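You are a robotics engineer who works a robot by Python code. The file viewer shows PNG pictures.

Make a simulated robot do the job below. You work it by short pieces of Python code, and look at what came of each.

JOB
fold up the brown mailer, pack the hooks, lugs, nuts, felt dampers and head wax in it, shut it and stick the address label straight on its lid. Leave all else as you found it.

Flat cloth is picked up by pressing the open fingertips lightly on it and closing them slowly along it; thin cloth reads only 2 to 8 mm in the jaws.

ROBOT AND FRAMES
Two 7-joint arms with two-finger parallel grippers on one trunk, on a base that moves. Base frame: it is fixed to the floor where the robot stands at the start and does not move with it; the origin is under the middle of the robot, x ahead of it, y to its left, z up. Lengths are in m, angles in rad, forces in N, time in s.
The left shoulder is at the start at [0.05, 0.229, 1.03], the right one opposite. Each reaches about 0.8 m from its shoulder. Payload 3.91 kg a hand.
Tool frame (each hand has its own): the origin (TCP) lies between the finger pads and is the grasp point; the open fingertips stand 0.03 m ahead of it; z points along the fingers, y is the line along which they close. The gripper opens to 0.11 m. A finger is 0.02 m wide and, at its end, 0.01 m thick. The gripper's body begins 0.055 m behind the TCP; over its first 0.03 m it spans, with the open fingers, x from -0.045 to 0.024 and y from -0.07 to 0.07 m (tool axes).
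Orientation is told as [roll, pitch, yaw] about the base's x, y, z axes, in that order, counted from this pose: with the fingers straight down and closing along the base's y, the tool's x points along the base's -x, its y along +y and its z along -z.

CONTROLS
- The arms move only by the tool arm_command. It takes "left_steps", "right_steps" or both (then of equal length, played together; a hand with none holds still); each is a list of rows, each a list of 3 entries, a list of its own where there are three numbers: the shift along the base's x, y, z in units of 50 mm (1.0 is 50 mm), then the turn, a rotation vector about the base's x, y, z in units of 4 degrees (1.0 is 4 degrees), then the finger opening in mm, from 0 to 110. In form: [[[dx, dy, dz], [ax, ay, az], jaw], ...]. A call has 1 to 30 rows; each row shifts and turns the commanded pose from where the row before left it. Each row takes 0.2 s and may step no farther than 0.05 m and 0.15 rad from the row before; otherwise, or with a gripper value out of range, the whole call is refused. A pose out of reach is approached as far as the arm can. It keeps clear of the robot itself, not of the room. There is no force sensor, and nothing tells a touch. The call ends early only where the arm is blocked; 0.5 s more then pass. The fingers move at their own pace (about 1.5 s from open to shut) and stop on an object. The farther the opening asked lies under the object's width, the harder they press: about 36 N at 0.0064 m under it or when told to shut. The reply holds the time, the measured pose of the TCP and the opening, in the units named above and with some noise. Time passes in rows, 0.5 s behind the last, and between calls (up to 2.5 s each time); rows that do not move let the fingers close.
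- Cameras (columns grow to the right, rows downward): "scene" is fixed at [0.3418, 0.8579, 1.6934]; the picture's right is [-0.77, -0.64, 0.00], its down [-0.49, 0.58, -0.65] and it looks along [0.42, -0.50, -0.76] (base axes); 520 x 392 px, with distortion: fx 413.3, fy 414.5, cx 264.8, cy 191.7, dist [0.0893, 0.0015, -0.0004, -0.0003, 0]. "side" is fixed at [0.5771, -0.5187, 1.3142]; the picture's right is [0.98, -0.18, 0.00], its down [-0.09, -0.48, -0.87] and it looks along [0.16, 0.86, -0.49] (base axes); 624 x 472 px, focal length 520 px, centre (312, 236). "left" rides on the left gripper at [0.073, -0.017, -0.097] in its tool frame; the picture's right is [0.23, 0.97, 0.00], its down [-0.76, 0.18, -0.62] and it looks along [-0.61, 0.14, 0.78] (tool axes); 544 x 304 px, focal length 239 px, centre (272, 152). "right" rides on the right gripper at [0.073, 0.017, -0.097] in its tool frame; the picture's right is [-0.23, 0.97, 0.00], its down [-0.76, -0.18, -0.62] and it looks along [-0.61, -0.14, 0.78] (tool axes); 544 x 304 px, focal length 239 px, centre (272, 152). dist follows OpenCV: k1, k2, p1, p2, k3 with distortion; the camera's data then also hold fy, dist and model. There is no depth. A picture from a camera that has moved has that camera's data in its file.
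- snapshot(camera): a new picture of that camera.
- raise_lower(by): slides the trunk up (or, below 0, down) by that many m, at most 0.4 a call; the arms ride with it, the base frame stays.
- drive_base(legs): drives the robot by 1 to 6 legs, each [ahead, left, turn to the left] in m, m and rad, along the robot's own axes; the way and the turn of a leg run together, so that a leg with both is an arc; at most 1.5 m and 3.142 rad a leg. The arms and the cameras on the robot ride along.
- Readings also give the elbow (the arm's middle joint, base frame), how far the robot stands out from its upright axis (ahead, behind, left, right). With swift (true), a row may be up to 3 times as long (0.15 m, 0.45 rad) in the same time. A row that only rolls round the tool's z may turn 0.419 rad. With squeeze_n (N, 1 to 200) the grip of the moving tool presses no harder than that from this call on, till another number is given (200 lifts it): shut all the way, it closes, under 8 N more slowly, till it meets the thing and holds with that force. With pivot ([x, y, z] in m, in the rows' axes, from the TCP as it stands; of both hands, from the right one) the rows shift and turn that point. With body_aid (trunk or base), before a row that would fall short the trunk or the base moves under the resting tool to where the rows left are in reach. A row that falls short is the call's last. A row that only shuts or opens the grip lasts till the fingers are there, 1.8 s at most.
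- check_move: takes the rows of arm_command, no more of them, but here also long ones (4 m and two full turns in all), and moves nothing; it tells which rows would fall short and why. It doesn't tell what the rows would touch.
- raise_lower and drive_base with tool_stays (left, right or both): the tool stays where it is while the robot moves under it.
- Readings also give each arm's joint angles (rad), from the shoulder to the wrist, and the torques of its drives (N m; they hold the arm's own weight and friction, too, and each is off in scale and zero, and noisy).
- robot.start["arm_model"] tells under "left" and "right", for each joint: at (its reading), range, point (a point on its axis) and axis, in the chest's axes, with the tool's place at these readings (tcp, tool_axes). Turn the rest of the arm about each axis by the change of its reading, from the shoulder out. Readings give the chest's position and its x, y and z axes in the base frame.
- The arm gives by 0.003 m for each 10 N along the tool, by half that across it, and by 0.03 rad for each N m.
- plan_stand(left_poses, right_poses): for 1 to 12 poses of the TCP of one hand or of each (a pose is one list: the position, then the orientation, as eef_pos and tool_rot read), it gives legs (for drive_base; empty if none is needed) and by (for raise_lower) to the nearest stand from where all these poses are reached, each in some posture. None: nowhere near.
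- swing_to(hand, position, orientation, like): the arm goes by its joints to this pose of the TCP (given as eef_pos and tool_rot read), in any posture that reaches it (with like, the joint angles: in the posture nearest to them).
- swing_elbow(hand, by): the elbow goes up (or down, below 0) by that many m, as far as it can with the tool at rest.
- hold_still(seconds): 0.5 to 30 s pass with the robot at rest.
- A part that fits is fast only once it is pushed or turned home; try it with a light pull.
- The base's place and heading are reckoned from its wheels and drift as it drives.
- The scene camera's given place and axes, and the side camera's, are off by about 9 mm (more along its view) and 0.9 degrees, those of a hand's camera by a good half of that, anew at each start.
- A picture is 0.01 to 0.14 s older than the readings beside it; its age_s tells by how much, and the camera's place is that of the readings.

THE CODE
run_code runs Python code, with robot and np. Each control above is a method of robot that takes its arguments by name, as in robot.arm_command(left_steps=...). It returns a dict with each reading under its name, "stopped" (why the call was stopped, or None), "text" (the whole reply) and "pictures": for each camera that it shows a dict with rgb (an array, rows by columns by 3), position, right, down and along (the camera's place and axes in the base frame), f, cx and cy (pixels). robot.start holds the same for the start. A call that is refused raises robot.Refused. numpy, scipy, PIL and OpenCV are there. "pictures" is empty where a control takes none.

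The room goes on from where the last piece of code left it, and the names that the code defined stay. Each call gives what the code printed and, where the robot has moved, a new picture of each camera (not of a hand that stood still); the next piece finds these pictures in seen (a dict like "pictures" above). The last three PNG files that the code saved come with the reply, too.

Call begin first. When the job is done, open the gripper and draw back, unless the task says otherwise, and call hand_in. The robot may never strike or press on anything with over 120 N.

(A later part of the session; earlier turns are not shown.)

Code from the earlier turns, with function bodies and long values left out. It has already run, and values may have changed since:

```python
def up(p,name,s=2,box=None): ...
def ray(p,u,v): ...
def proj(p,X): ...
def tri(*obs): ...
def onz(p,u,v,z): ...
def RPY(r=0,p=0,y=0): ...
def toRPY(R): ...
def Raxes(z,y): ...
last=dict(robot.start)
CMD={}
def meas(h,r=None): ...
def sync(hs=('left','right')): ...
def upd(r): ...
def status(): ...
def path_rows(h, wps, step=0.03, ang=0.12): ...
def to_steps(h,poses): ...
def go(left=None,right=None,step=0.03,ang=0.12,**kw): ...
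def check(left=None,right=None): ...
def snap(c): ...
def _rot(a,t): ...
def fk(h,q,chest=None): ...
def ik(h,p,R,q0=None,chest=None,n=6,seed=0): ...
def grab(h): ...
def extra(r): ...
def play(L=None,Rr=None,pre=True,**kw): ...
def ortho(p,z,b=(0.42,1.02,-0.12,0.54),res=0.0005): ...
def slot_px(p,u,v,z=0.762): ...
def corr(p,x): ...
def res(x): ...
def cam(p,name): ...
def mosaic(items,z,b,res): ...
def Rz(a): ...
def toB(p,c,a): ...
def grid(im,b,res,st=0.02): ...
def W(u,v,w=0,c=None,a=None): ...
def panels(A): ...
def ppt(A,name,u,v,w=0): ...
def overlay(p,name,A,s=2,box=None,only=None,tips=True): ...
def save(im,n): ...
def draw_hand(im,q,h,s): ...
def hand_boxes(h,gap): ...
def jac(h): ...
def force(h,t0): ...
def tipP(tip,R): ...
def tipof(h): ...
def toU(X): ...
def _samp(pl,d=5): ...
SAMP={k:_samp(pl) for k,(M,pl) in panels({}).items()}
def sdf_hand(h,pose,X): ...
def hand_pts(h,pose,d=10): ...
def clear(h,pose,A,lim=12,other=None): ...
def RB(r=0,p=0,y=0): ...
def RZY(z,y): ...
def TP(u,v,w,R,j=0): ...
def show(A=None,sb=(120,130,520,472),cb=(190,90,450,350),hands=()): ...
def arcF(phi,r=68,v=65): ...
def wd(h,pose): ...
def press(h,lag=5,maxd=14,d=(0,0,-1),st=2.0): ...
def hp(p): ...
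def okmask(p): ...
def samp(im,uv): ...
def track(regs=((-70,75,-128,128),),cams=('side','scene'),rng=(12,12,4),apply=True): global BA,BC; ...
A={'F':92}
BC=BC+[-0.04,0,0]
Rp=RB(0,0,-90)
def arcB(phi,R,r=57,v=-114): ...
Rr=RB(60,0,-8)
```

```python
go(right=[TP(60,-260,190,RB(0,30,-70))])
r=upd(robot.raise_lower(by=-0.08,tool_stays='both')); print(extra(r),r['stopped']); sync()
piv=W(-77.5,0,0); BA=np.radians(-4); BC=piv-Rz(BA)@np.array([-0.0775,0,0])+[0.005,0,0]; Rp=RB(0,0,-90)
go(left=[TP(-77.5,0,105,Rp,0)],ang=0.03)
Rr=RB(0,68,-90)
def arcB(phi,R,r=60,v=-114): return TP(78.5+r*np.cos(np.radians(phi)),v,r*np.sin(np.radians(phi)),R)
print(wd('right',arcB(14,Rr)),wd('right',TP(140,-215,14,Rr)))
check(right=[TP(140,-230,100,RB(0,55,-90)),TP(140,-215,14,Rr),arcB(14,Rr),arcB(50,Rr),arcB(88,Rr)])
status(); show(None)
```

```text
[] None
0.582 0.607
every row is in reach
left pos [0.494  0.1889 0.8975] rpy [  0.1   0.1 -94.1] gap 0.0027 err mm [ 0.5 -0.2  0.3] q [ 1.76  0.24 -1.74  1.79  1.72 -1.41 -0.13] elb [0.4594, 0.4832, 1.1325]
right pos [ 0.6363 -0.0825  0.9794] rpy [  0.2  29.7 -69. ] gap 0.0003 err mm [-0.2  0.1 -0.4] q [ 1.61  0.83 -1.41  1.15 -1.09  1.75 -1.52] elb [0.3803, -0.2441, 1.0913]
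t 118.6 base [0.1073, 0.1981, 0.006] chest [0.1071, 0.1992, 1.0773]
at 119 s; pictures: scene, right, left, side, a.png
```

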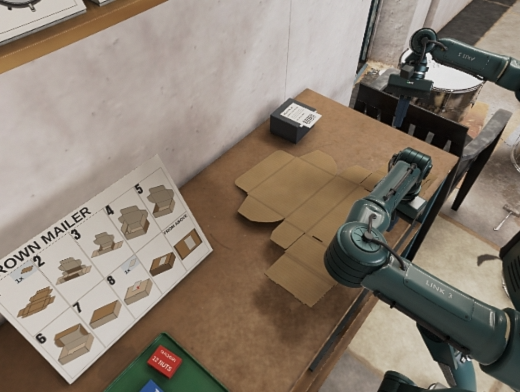

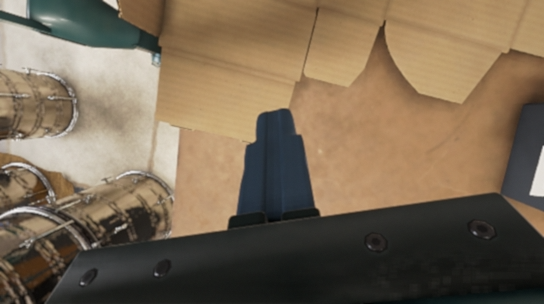

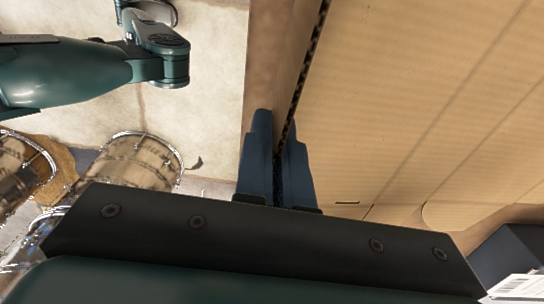

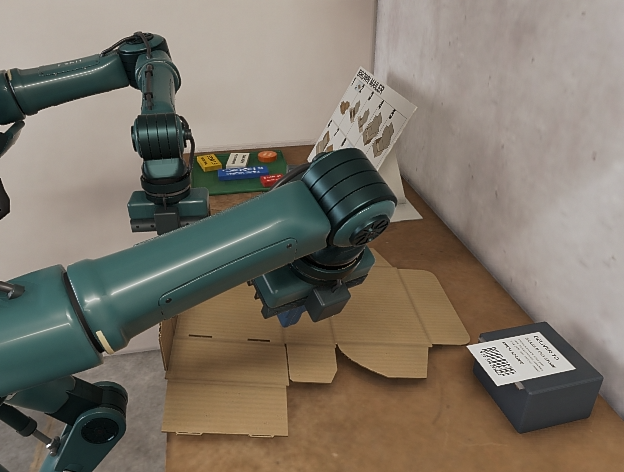

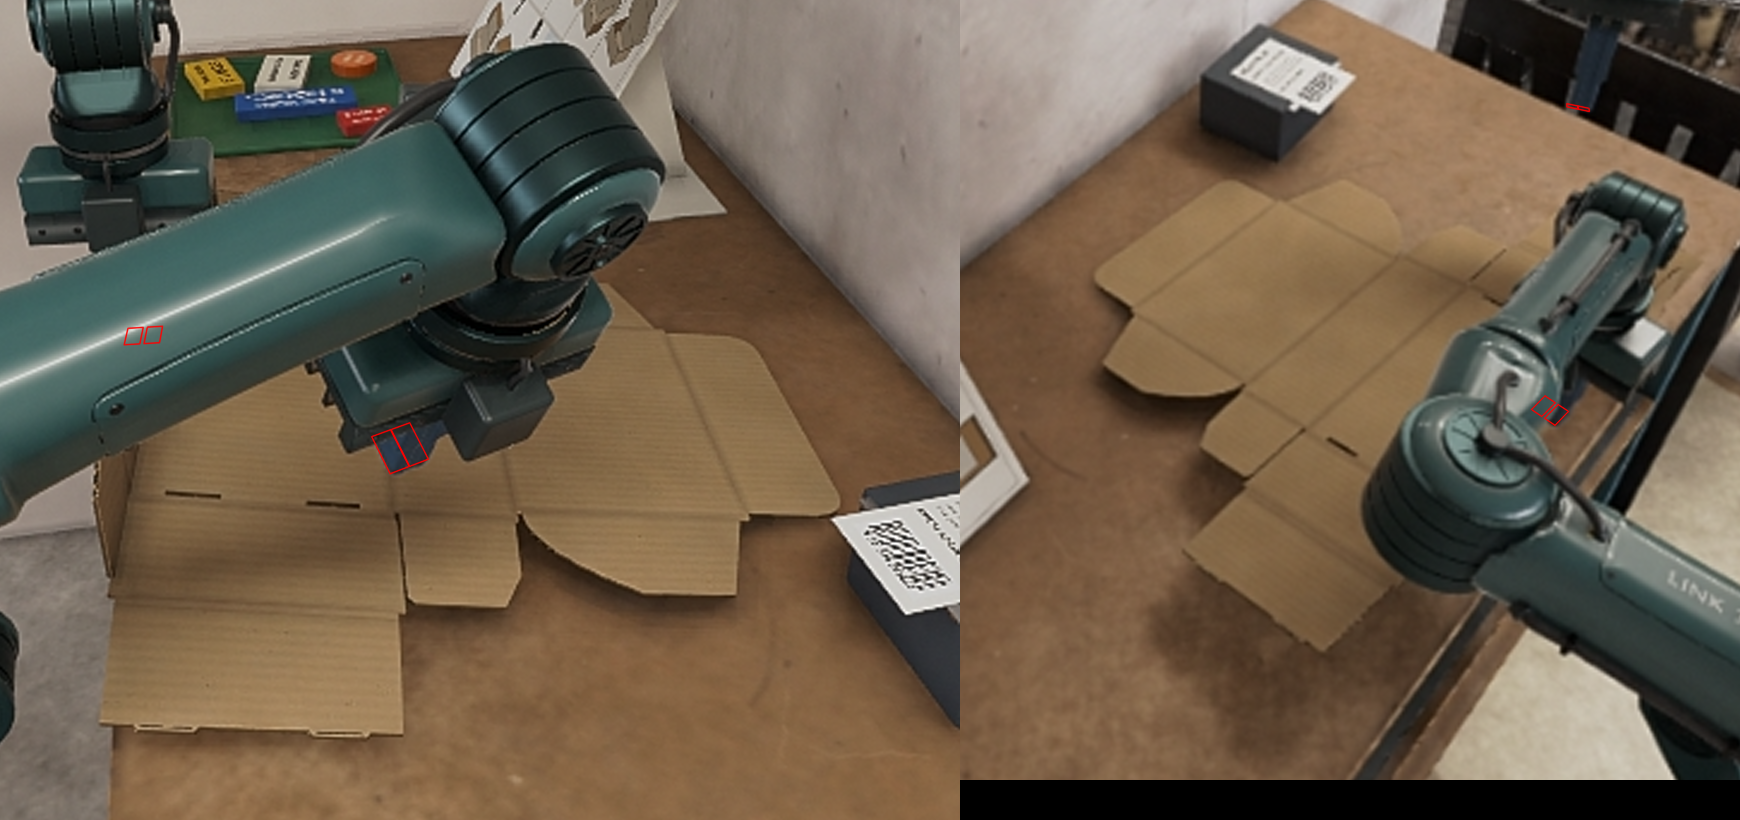

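```python
go(left=[TP(-77.5,0,130,Rp,0)],step=0.012)
go(right=[TP(142,-235,100,RB(0,55,-90)),TP(142,-218,16,Rr)],step=0.025)
p=snap('right'); a=p['rgb']
go(right=[TP(140,-114,16,Rr)],step=0.012)
p=snap('right'); up(np.vstack([a[::-1,::-1],p['rgb'][::-1,::-1]]),'b.png',1.5)
status()
```

```text
left pos [0.4918 0.1906 0.9199] rpy [ -0.5   0.9 -93.4] gap 0.0027 err mm [-1.7  1.5 -2.3] q [ 1.8   0.24 -1.7   1.78  1.78 -1.47 -0.12] elb [0.4521, 0.4853, 1.1401]
right pos [0.6981 0.03   0.7873] rpy [ -0.8  68.5 -94.7] gap 0.0003 err mm [-2.5 -2.5 -2.1] q [ 1.06  0.55 -1.24  0.74 -0.65  1.26 -1.75] elb [0.4013, -0.174, 0.9462]
t 124.3 base [0.1073, 0.1981, 0.006] chest [0.1079, 0.1983, 1.0765]
at 124 s; pictures: scene, right, left, side, b.png
```

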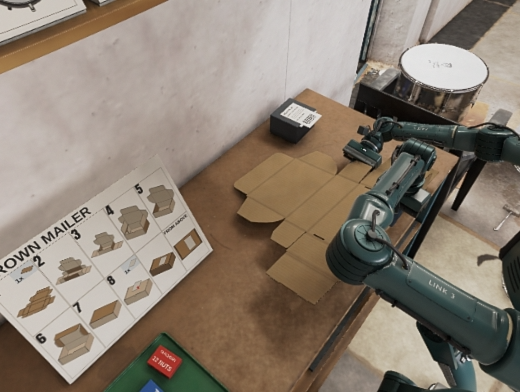

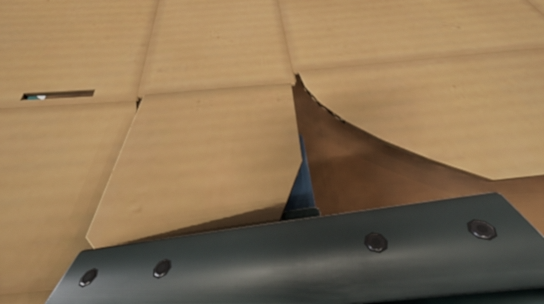

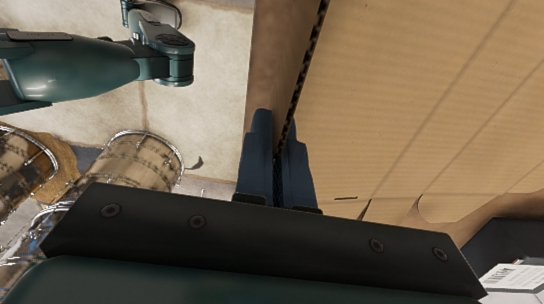

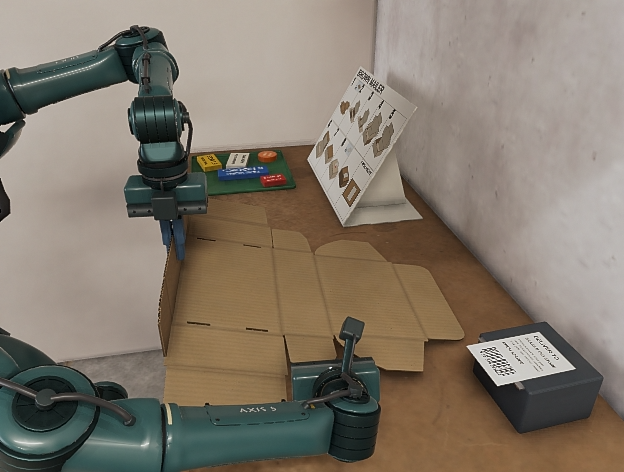

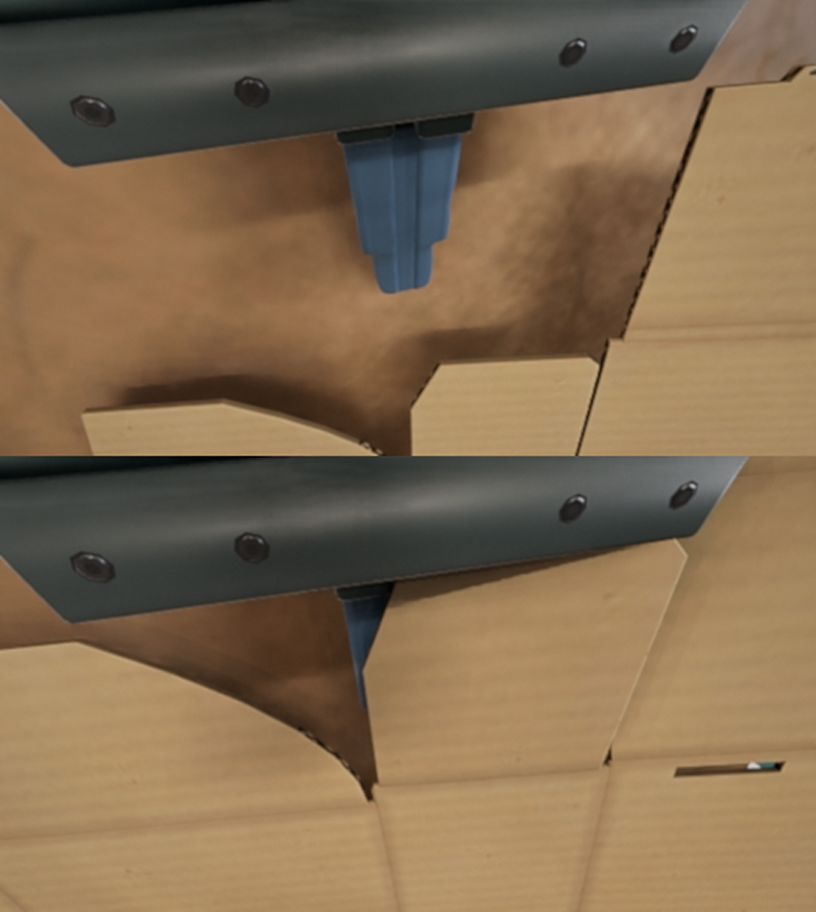

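```python
go(right=[TP(139,-118,16,Rr)])
go(left=[TP(-77.5,0,32,Rp,0)],step=0.012)
go(left=[(None,None,30)])
go(left=[TP(-77.5,0,115,Rp,30)],step=0.02)
Rh=RB(0,0,-20)
go(left=[TP(-20,0,120,RB(0,0,-45),0)])
status(); show({'F':94},hands=('right',))
```

```text
left pos [0.5524 0.1836 0.9096] rpy [  0.2   0.1 -48.9] gap 0.0 err mm [ 1.5 -1.5 -2.6] q [ 1.79  0.19 -1.77  1.55  1.79 -1.43  0.47] elb [0.4583, 0.4687, 1.1399]
right pos [0.6977 0.0276 0.7869] rpy [ -0.2  68.2 -94.4] gap 0.0003 err mm [-1.6 -1.  -2.5] q [ 1.06  0.56 -1.24  0.74 -0.65  1.25 -1.75] elb [0.399, -0.1779, 0.9489]
t 131.1 base [0.1073, 0.1981, 0.006] chest [0.1081, 0.1978, 1.077]
at 131 s; pictures: scene, left, side, a.png, right.png
```

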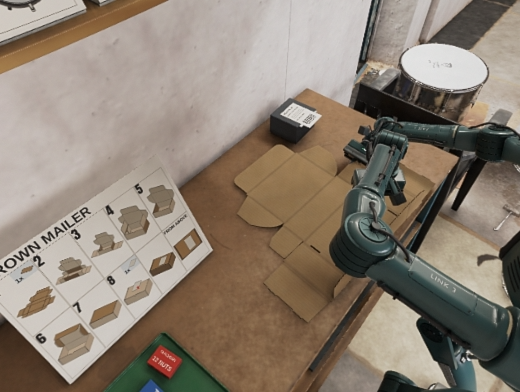

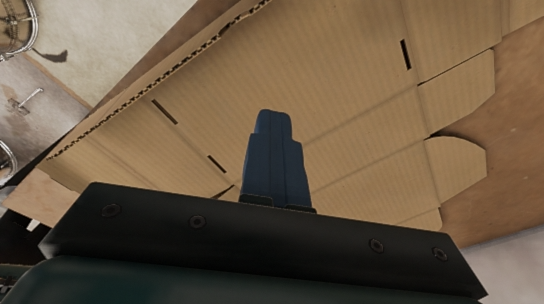

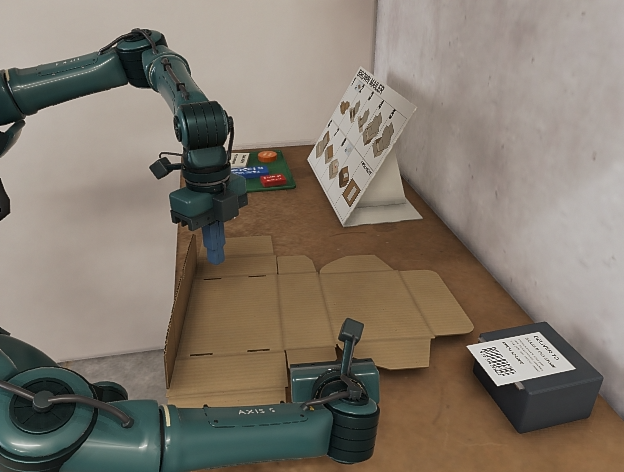

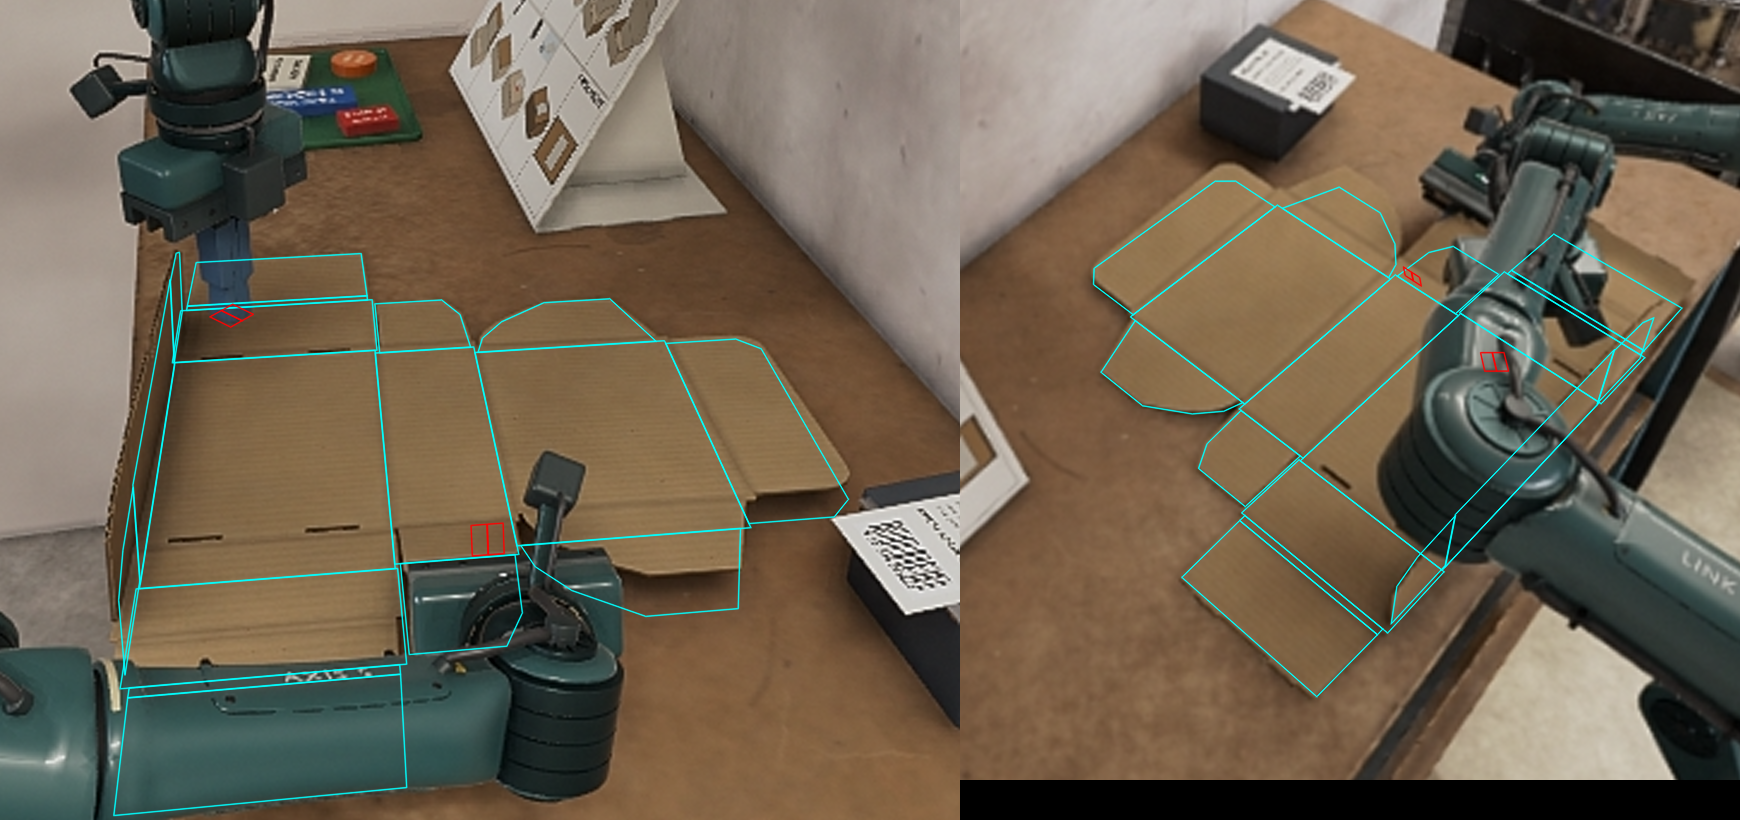

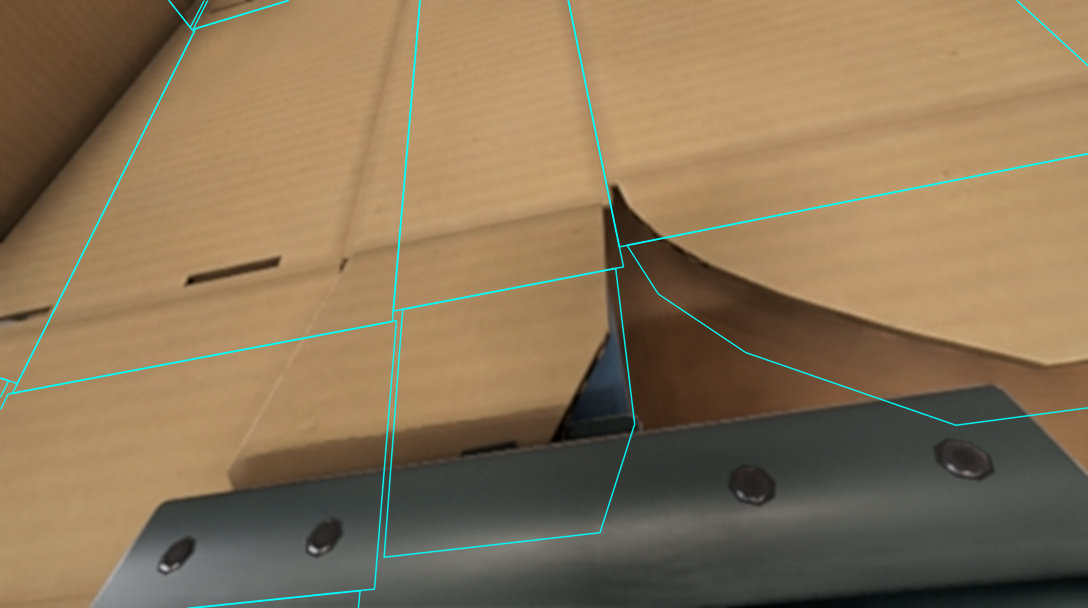

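```python
Rh=RB(0,0,0)
go(left=[TP(0,-25,100,Rh,90),TP(0,-25,30,Rh,90)],step=0.02)
go(left=[TP(0,-25,2,Rh,90)],step=0.006)
press('left',8,maxd=12)
track(((-70,75,-128,290),),rng=(9,9,2))
status(); show({'F':94,'B':22,'BR':20},hands=('right',))
```

```text
left press: tip [  3.7 -24.7   3.3] lag 9.3 F [ 0.3 -1.5 -8.7]
track shift [0.57 2.39 0.55] score 0.81
BC [0.5714 0.1861 0.7622] BA -3.45
left pos [0.5725 0.1588 0.7955] rpy [-0.  -0.6 -3.6] gap 0.0896 err mm [3.4 0.  9.3] q [ 1.61  0.04 -1.93  1.34  1.69 -1.23  1.21] elb [0.4661, 0.4214, 1.0793]
right pos [0.6977 0.0289 0.7864] rpy [  0.1  67.7 -93.7] gap 0.0003 err mm [-1.6  0.3 -3. ] q [ 1.05  0.56 -1.23  0.75 -0.66  1.25 -1.75] elb [0.3994, -0.1769, 0.9472]
t 137.1 base [0.1074, 0.1981, 0.006] chest [0.1077, 0.1987, 1.0765]
at 137 s; pictures: scene, left, side, a.png, right.png
```

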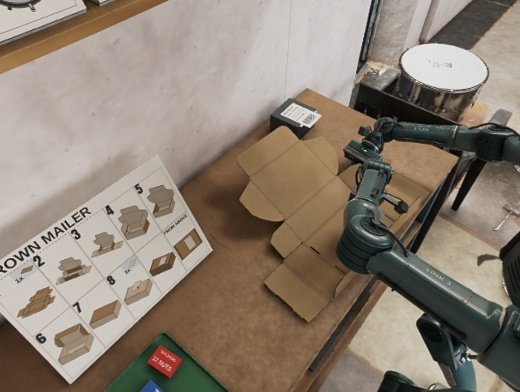

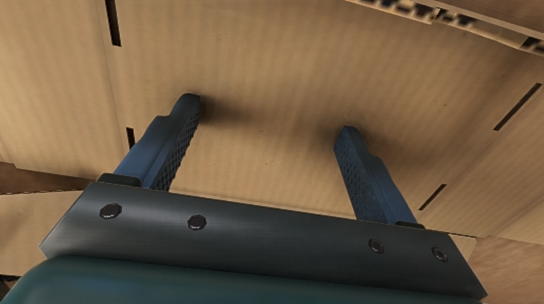

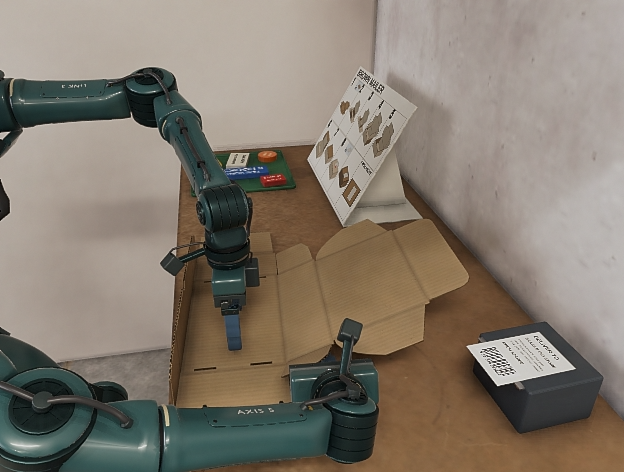

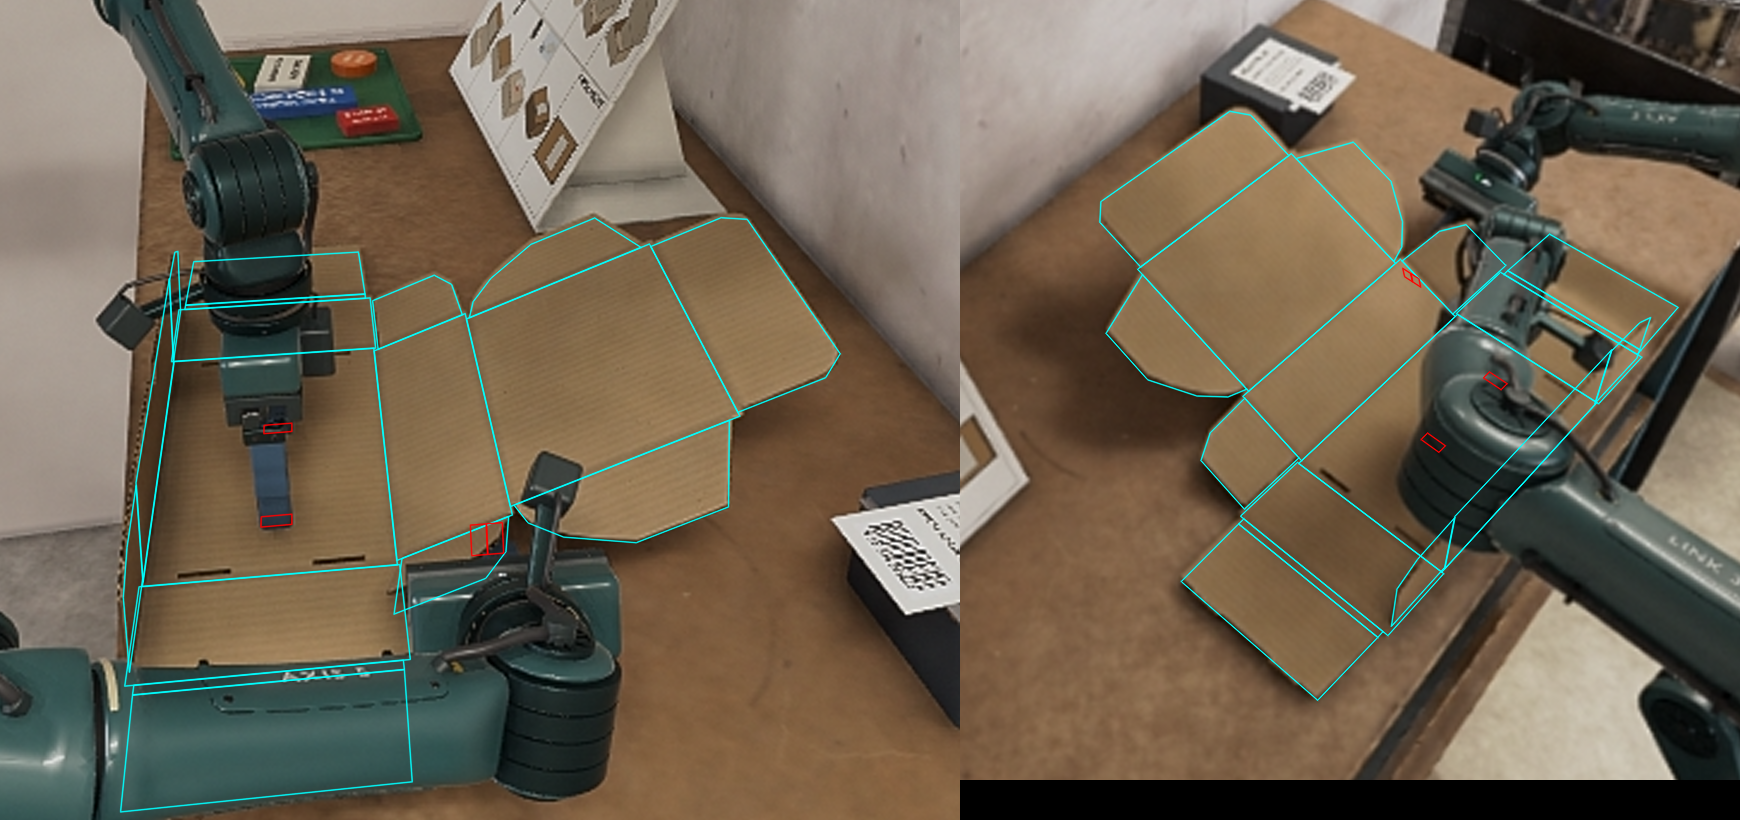

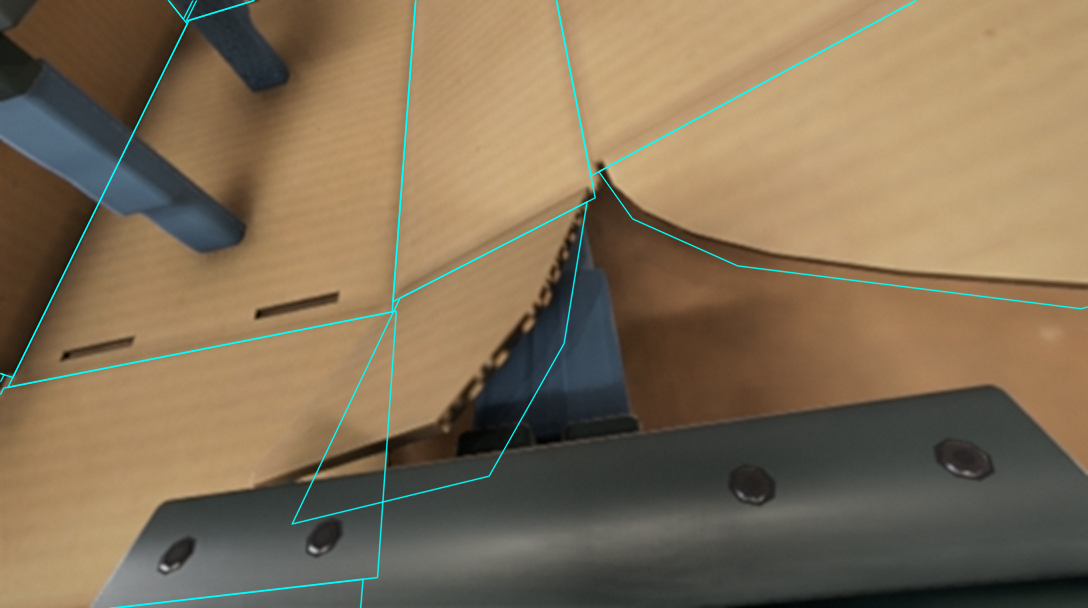

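```python
go(left=(CMD['left'][0]+[0,0,-.003],))
Rr=RB(0,68,-90)
def arcB(phi,R,r=56,v=-116): return TP(78.5+r*np.cos(np.radians(phi)),v,r*np.sin(np.radians(phi)),R)
tr0=np.array(last['right_joint torques'])
for phi in (30,45,60):
    go(right=[arcB(phi-7,Rr),arcB(phi,Rr)],step=0.008)
    print(phi,force('right',tr0).round(1),toU(tipof('right')).round(1),toU(tipof('left')).round(1))
track(((-70,75,-128,290),),rng=(6,6,2),apply=False)
show({'F':94,'B':72,'BR':20},hands=('right',))
```

```text
30 [-2.5  6.  -0.7] [ 126.6 -121.2   26.1] [  3.1 -28.3   0.9]
45 [-4.5  1.8 -3.3] [ 119.1 -118.5   39.5] [  3.1 -28.3   0.9]
60 [-4.8 -0.  -5.5] [ 106.2 -116.6   48.5] [  3.  -28.4   0.9]
track shift [0.03 0.24 0.01] score 0.74
at 140 s; pictures: scene, right, side, a.png, right.png
```

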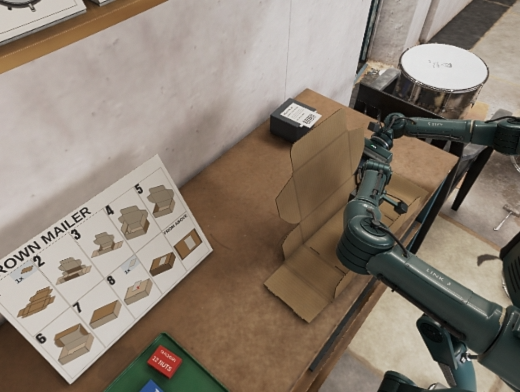

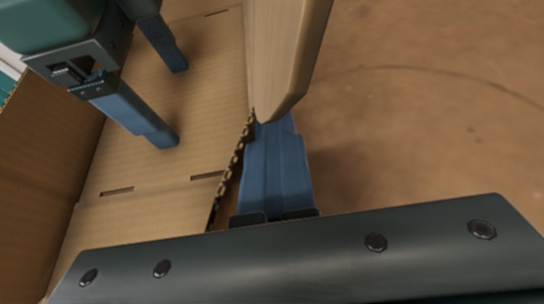

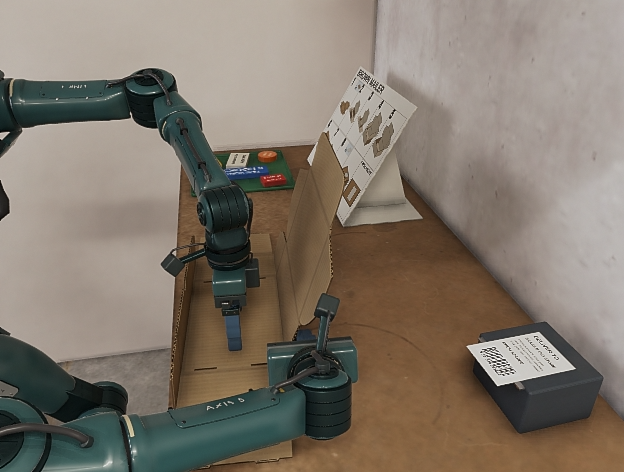

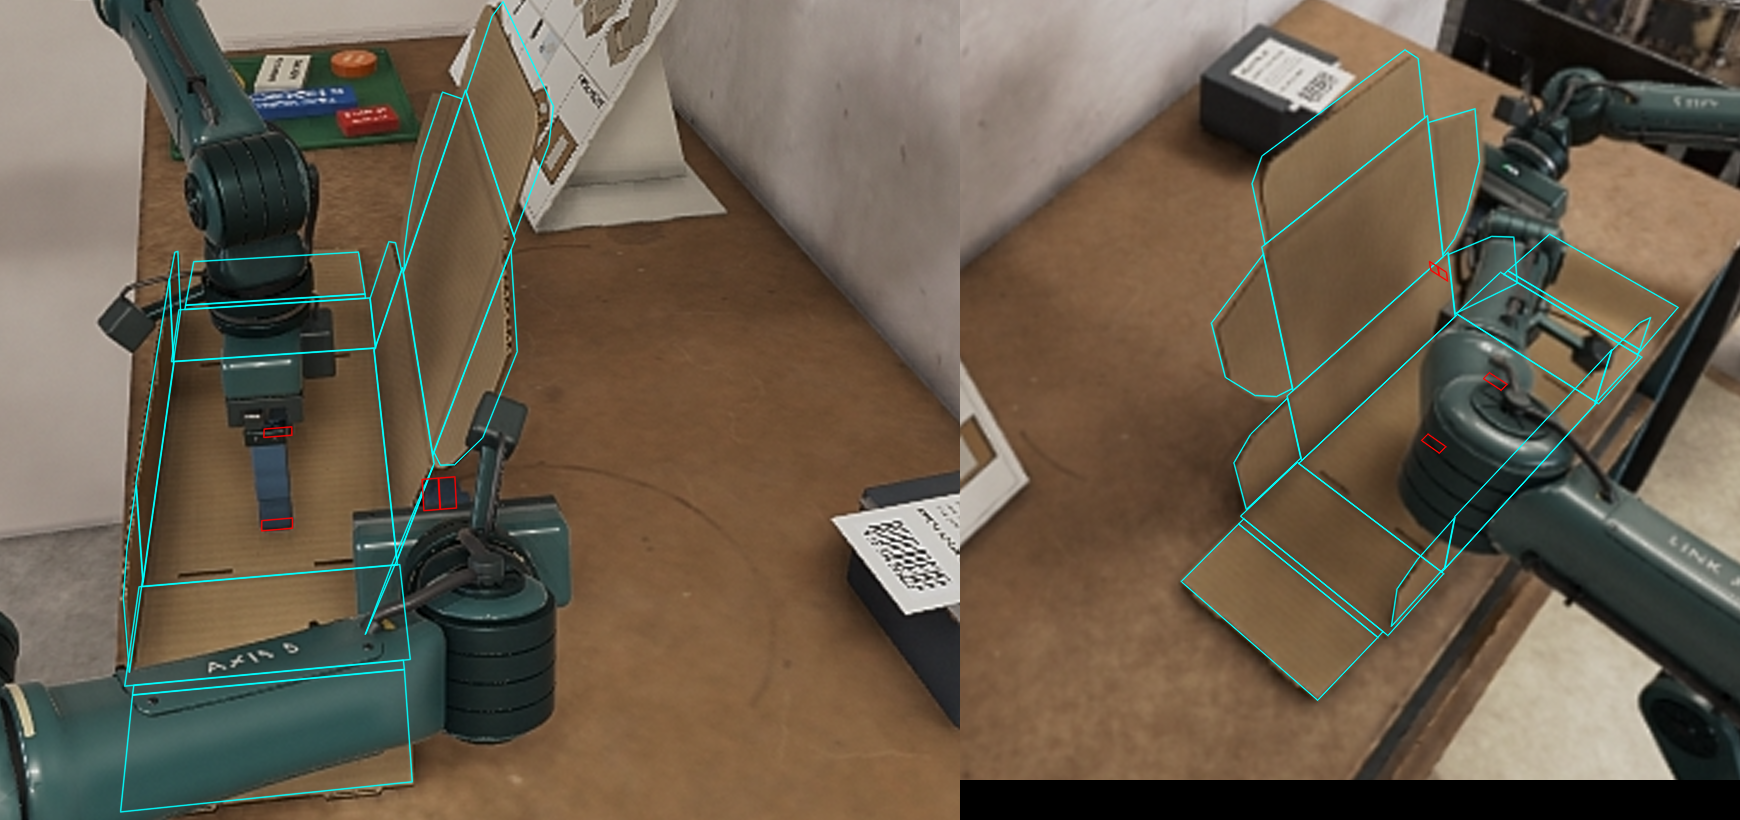

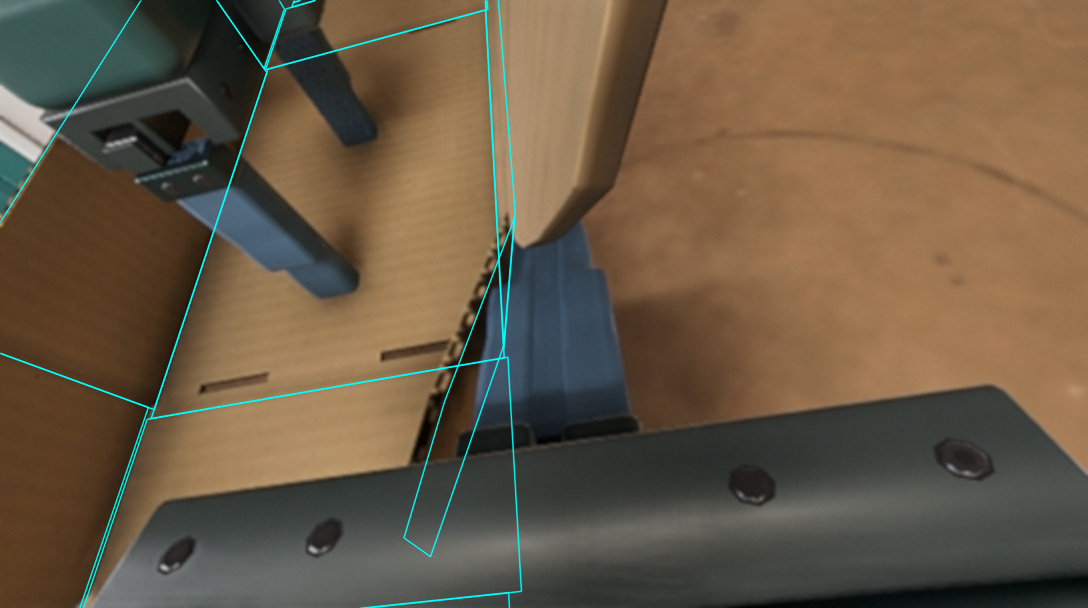

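```python
go(right=[arcB(p_,Rr) for p_ in (68,76,83)],step=0.008)
print(toU(tipof('right')).round(1))
go(right=[arcB(p_,Rr) for p_ in (70,55,42,34)],step=0.012)
def armclear(h,pose,A,q=None):
    if q is None: e,q=ik(h,pose[0],pose[1],n=1)
    _,_,J,_=fk(h,q); out=[]
    segs={'fore':(J[3],J[5],42),'upper':(J[1],J[3],55)}
    for k,(M,pl) in panels(A).items():
        X=(SAMP[k]@M.T)[:,:3]/1000@Rz(BA).T+BC
        for n,(a,b,r) in segs.items():
            t=np.clip((X-a)@(b-a)/((b-a)@(b-a)),0,1); d=np.linalg.norm(X-a-t[:,None]*(b-a),axis=1).min()*1000-r
            if d<30: out.append('%s:%s %.0f'%(k,n,d))
    return out
for u,pit,v in ((10,-35,-25),(15,-40,-25),(20,-42,-25),(10,-38,-25),(25,-45,-25)):
    po=TP(u,v,6,RB(0,pit,0),90)
    for th in (125,131):
        print(u,pit,th,wd('left',po),clear('left',po,{'F':94,'B':th},other=arcB(th-13,Rr)),armclear('left',po,{'F':94,'B':th}))
show({'F':94,'B':55})
```

```text
[  86.9 -116.2   57.5]
10 -35 125 0.416 ['base:f- 1', 'F:body 2', 'lid:conn 8', 'table 2'] ['lid:fore 19', 'tuck:fore -21']
10 -35 131 0.416 ['base:f- 1', 'F:body 2', 'lid:conn -9', 'tuck:wrist -12', 'table 2'] ['lid:fore 1', 'tuck:fore -41']
15 -40 125 0.413 ['base:f- 1', 'F:body -3', 'lid:conn 11', 'table 2'] ['lid:fore 28', 'tuck:fore -13']
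15 -40 131 0.413 ['base:f- 1', 'F:body -3', 'lid:conn -3', 'tuck:wrist 5', 'table 2'] ['lid:fore 10', 'tuck:fore -41']
20 -42 125 0.414 ['base:f- 1', 'F:body -4', 'lid:conn 10', 'table 2'] ['lid:fore 16', 'tuck:fore -8']
20 -42 131 0.414 ['base:f- 1', 'F:body -4', 'lid:conn -3', 'tuck:wrist 9', 'table 2'] ['lid:fore -5', 'tuck:fore -38', 'WL:fore 25']
10 -38 125 0.412 ['base:f- 1', 'F:body -3', 'table 2'] ['lid:fore 28', 'tuck:fore -14']
10 -38 131 0.412 ['base:f- 1', 'F:body -3', 'lid:conn -4', 'tuck:wrist -0', 'table 2'] ['lid:fore 9', 'tuck:fore -42']
25 -45 125 0.414 ['base:f- 1', 'F:body -6', 'lid:conn 11', 'table 1'] ['lid:fore 26', 'tuck:fore 1']
25 -45 131 0.414 ['base:f- 1', 'F:body -6', 'lid:conn -2', 'table 1'] ['lid:fore 6', 'tuck:fore -29', 'WL:fore 25']
at 144 s; pictures: scene, right, side, a.png
```

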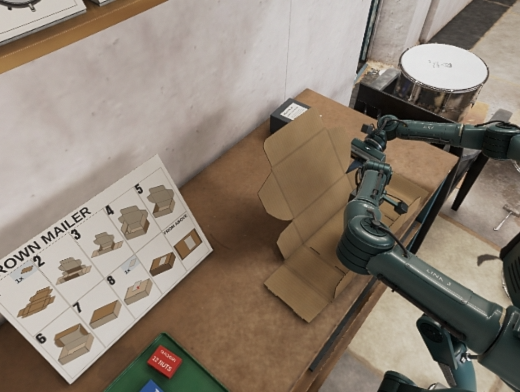

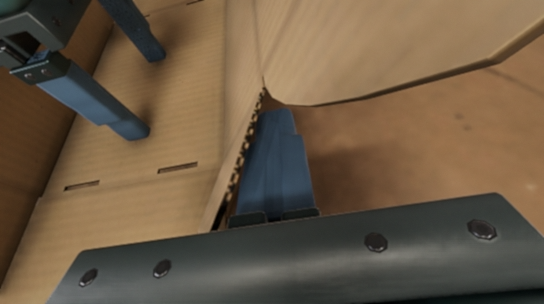

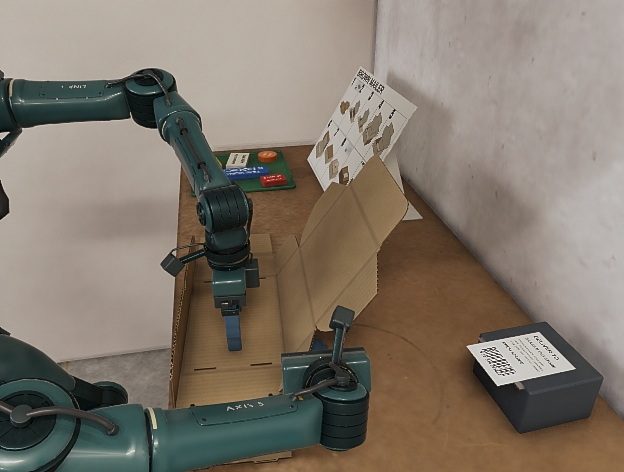

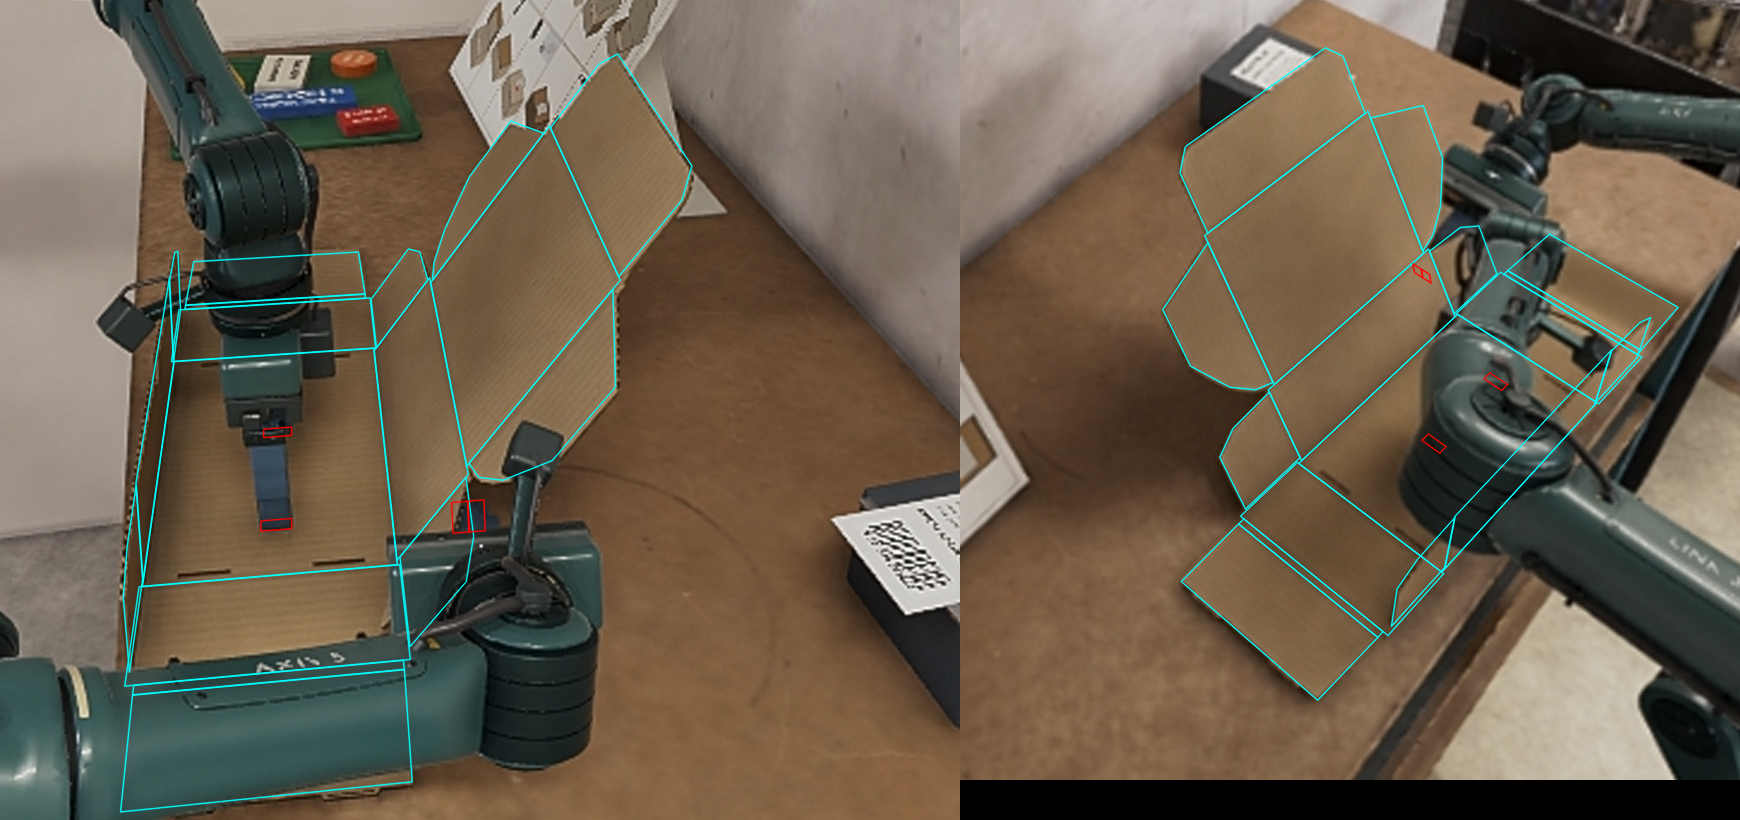

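```python
A={'F':91,'B':55}
wpH=[TP(5,-25,14,RB(0,0,0),90),TP(15,-25,16,RB(0,-22,0),90),TP(26,-25,16,RB(0,-42,0),90)]
for po in path_rows('left',wpH)[::2]: print(clear('left',po,A))
go(left=wpH,step=0.015)
go(left=[TP(26,-25,7,RB(0,-42,0),90)])
press('left',9,maxd=16)
status()
print(clear('left',(meas('left')[0],meas('left')[1],90),{'F':91,'B':128}),armclear('left',None,{'F':91,'B':128},last['left_joint angles']))
track(((-70,75,-128,290),),rng=(6,6,2))
show(A)
```

```text
[]
[]
[]
['base:f+ 10']
left press: tip [ 27.  -25.9   7.7] lag 10.3 F [  5.6  -6.5 -23.2]
left pos [0.5764 0.1597 0.7918] rpy [  0.2 -43.   -3.3] gap 0.0894 err mm [ 0.6 -1.1 10.3] q [ 1.73 -0.02 -2.21  1.77  0.79 -1.17  2.11] elb [0.4652, 0.4068, 1.1107]
right pos [0.6867 0.0339 0.8037] rpy [  0.   68.2 -93.5] gap 0.0003 err mm [-0.8 -1.1 -1.1] q [ 1.04  0.62 -1.21  0.89 -0.68  1.21 -1.68] elb [0.3888, -0.1935, 0.9487]
t 148.7 base [0.1073, 0.1982, 0.006] chest [0.1065, 0.1994, 1.0749]
['base:f- 1', 'F:body 3', 'lid:conn -1', 'table 3'] ['lid:fore 15', 'tuck:fore -31']
track shift [-1.66  1.34 -1.02] score 0.82
BC [0.5697 0.1875 0.7622] BA -4.48
at 149 s; pictures: scene, left, side, a.png
```

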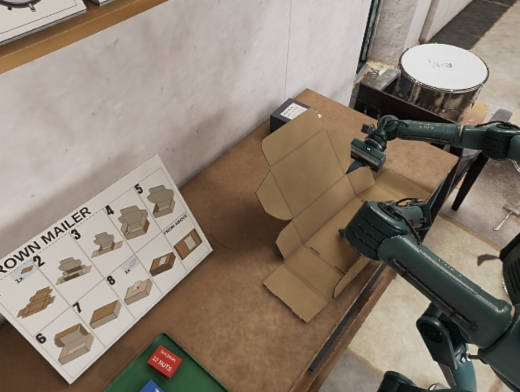

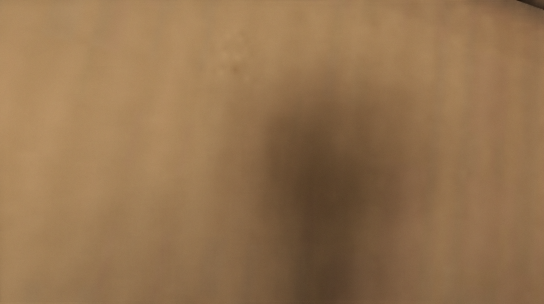

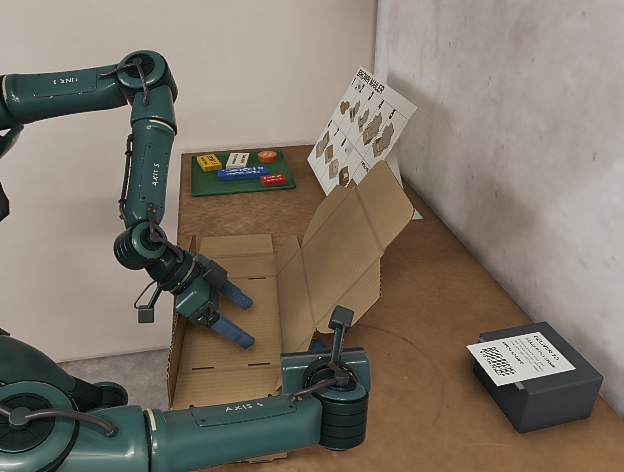

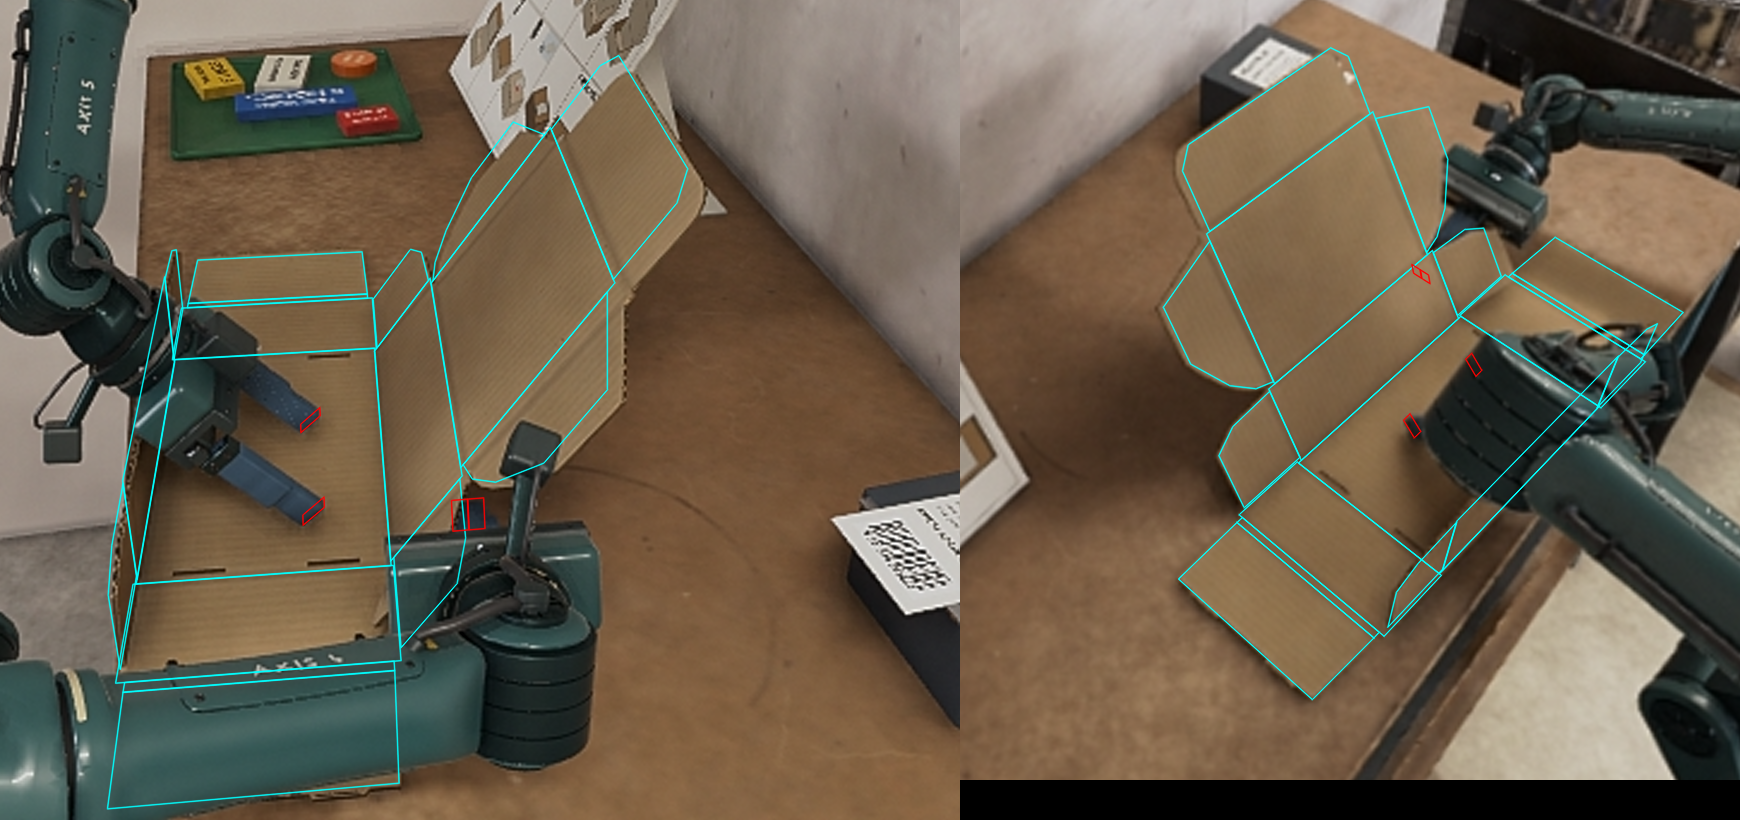

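```python
Rr=RB(0,68,-90); Rr2=RB(0,65,-82)
go(right=[arcB(45,Rr,56,-117),arcB(60,Rr,56,-117),arcB(75,Rr2,56,-117),arcB(85,Rr2,56,-117),arcB(95,Rr2,56,-117),arcB(103,Rr2,56,-117)],step=0.008)
print(toU(tipof('right')).round(1),toU(tipof('left')).round(1))
show({'F':93,'B':114},hands=('right',))
```

```text
[  71.2 -118.1   53.5] [ 27.6 -28.    9.2]
at 151 s; pictures: scene, right, side, a.png, right.png
```

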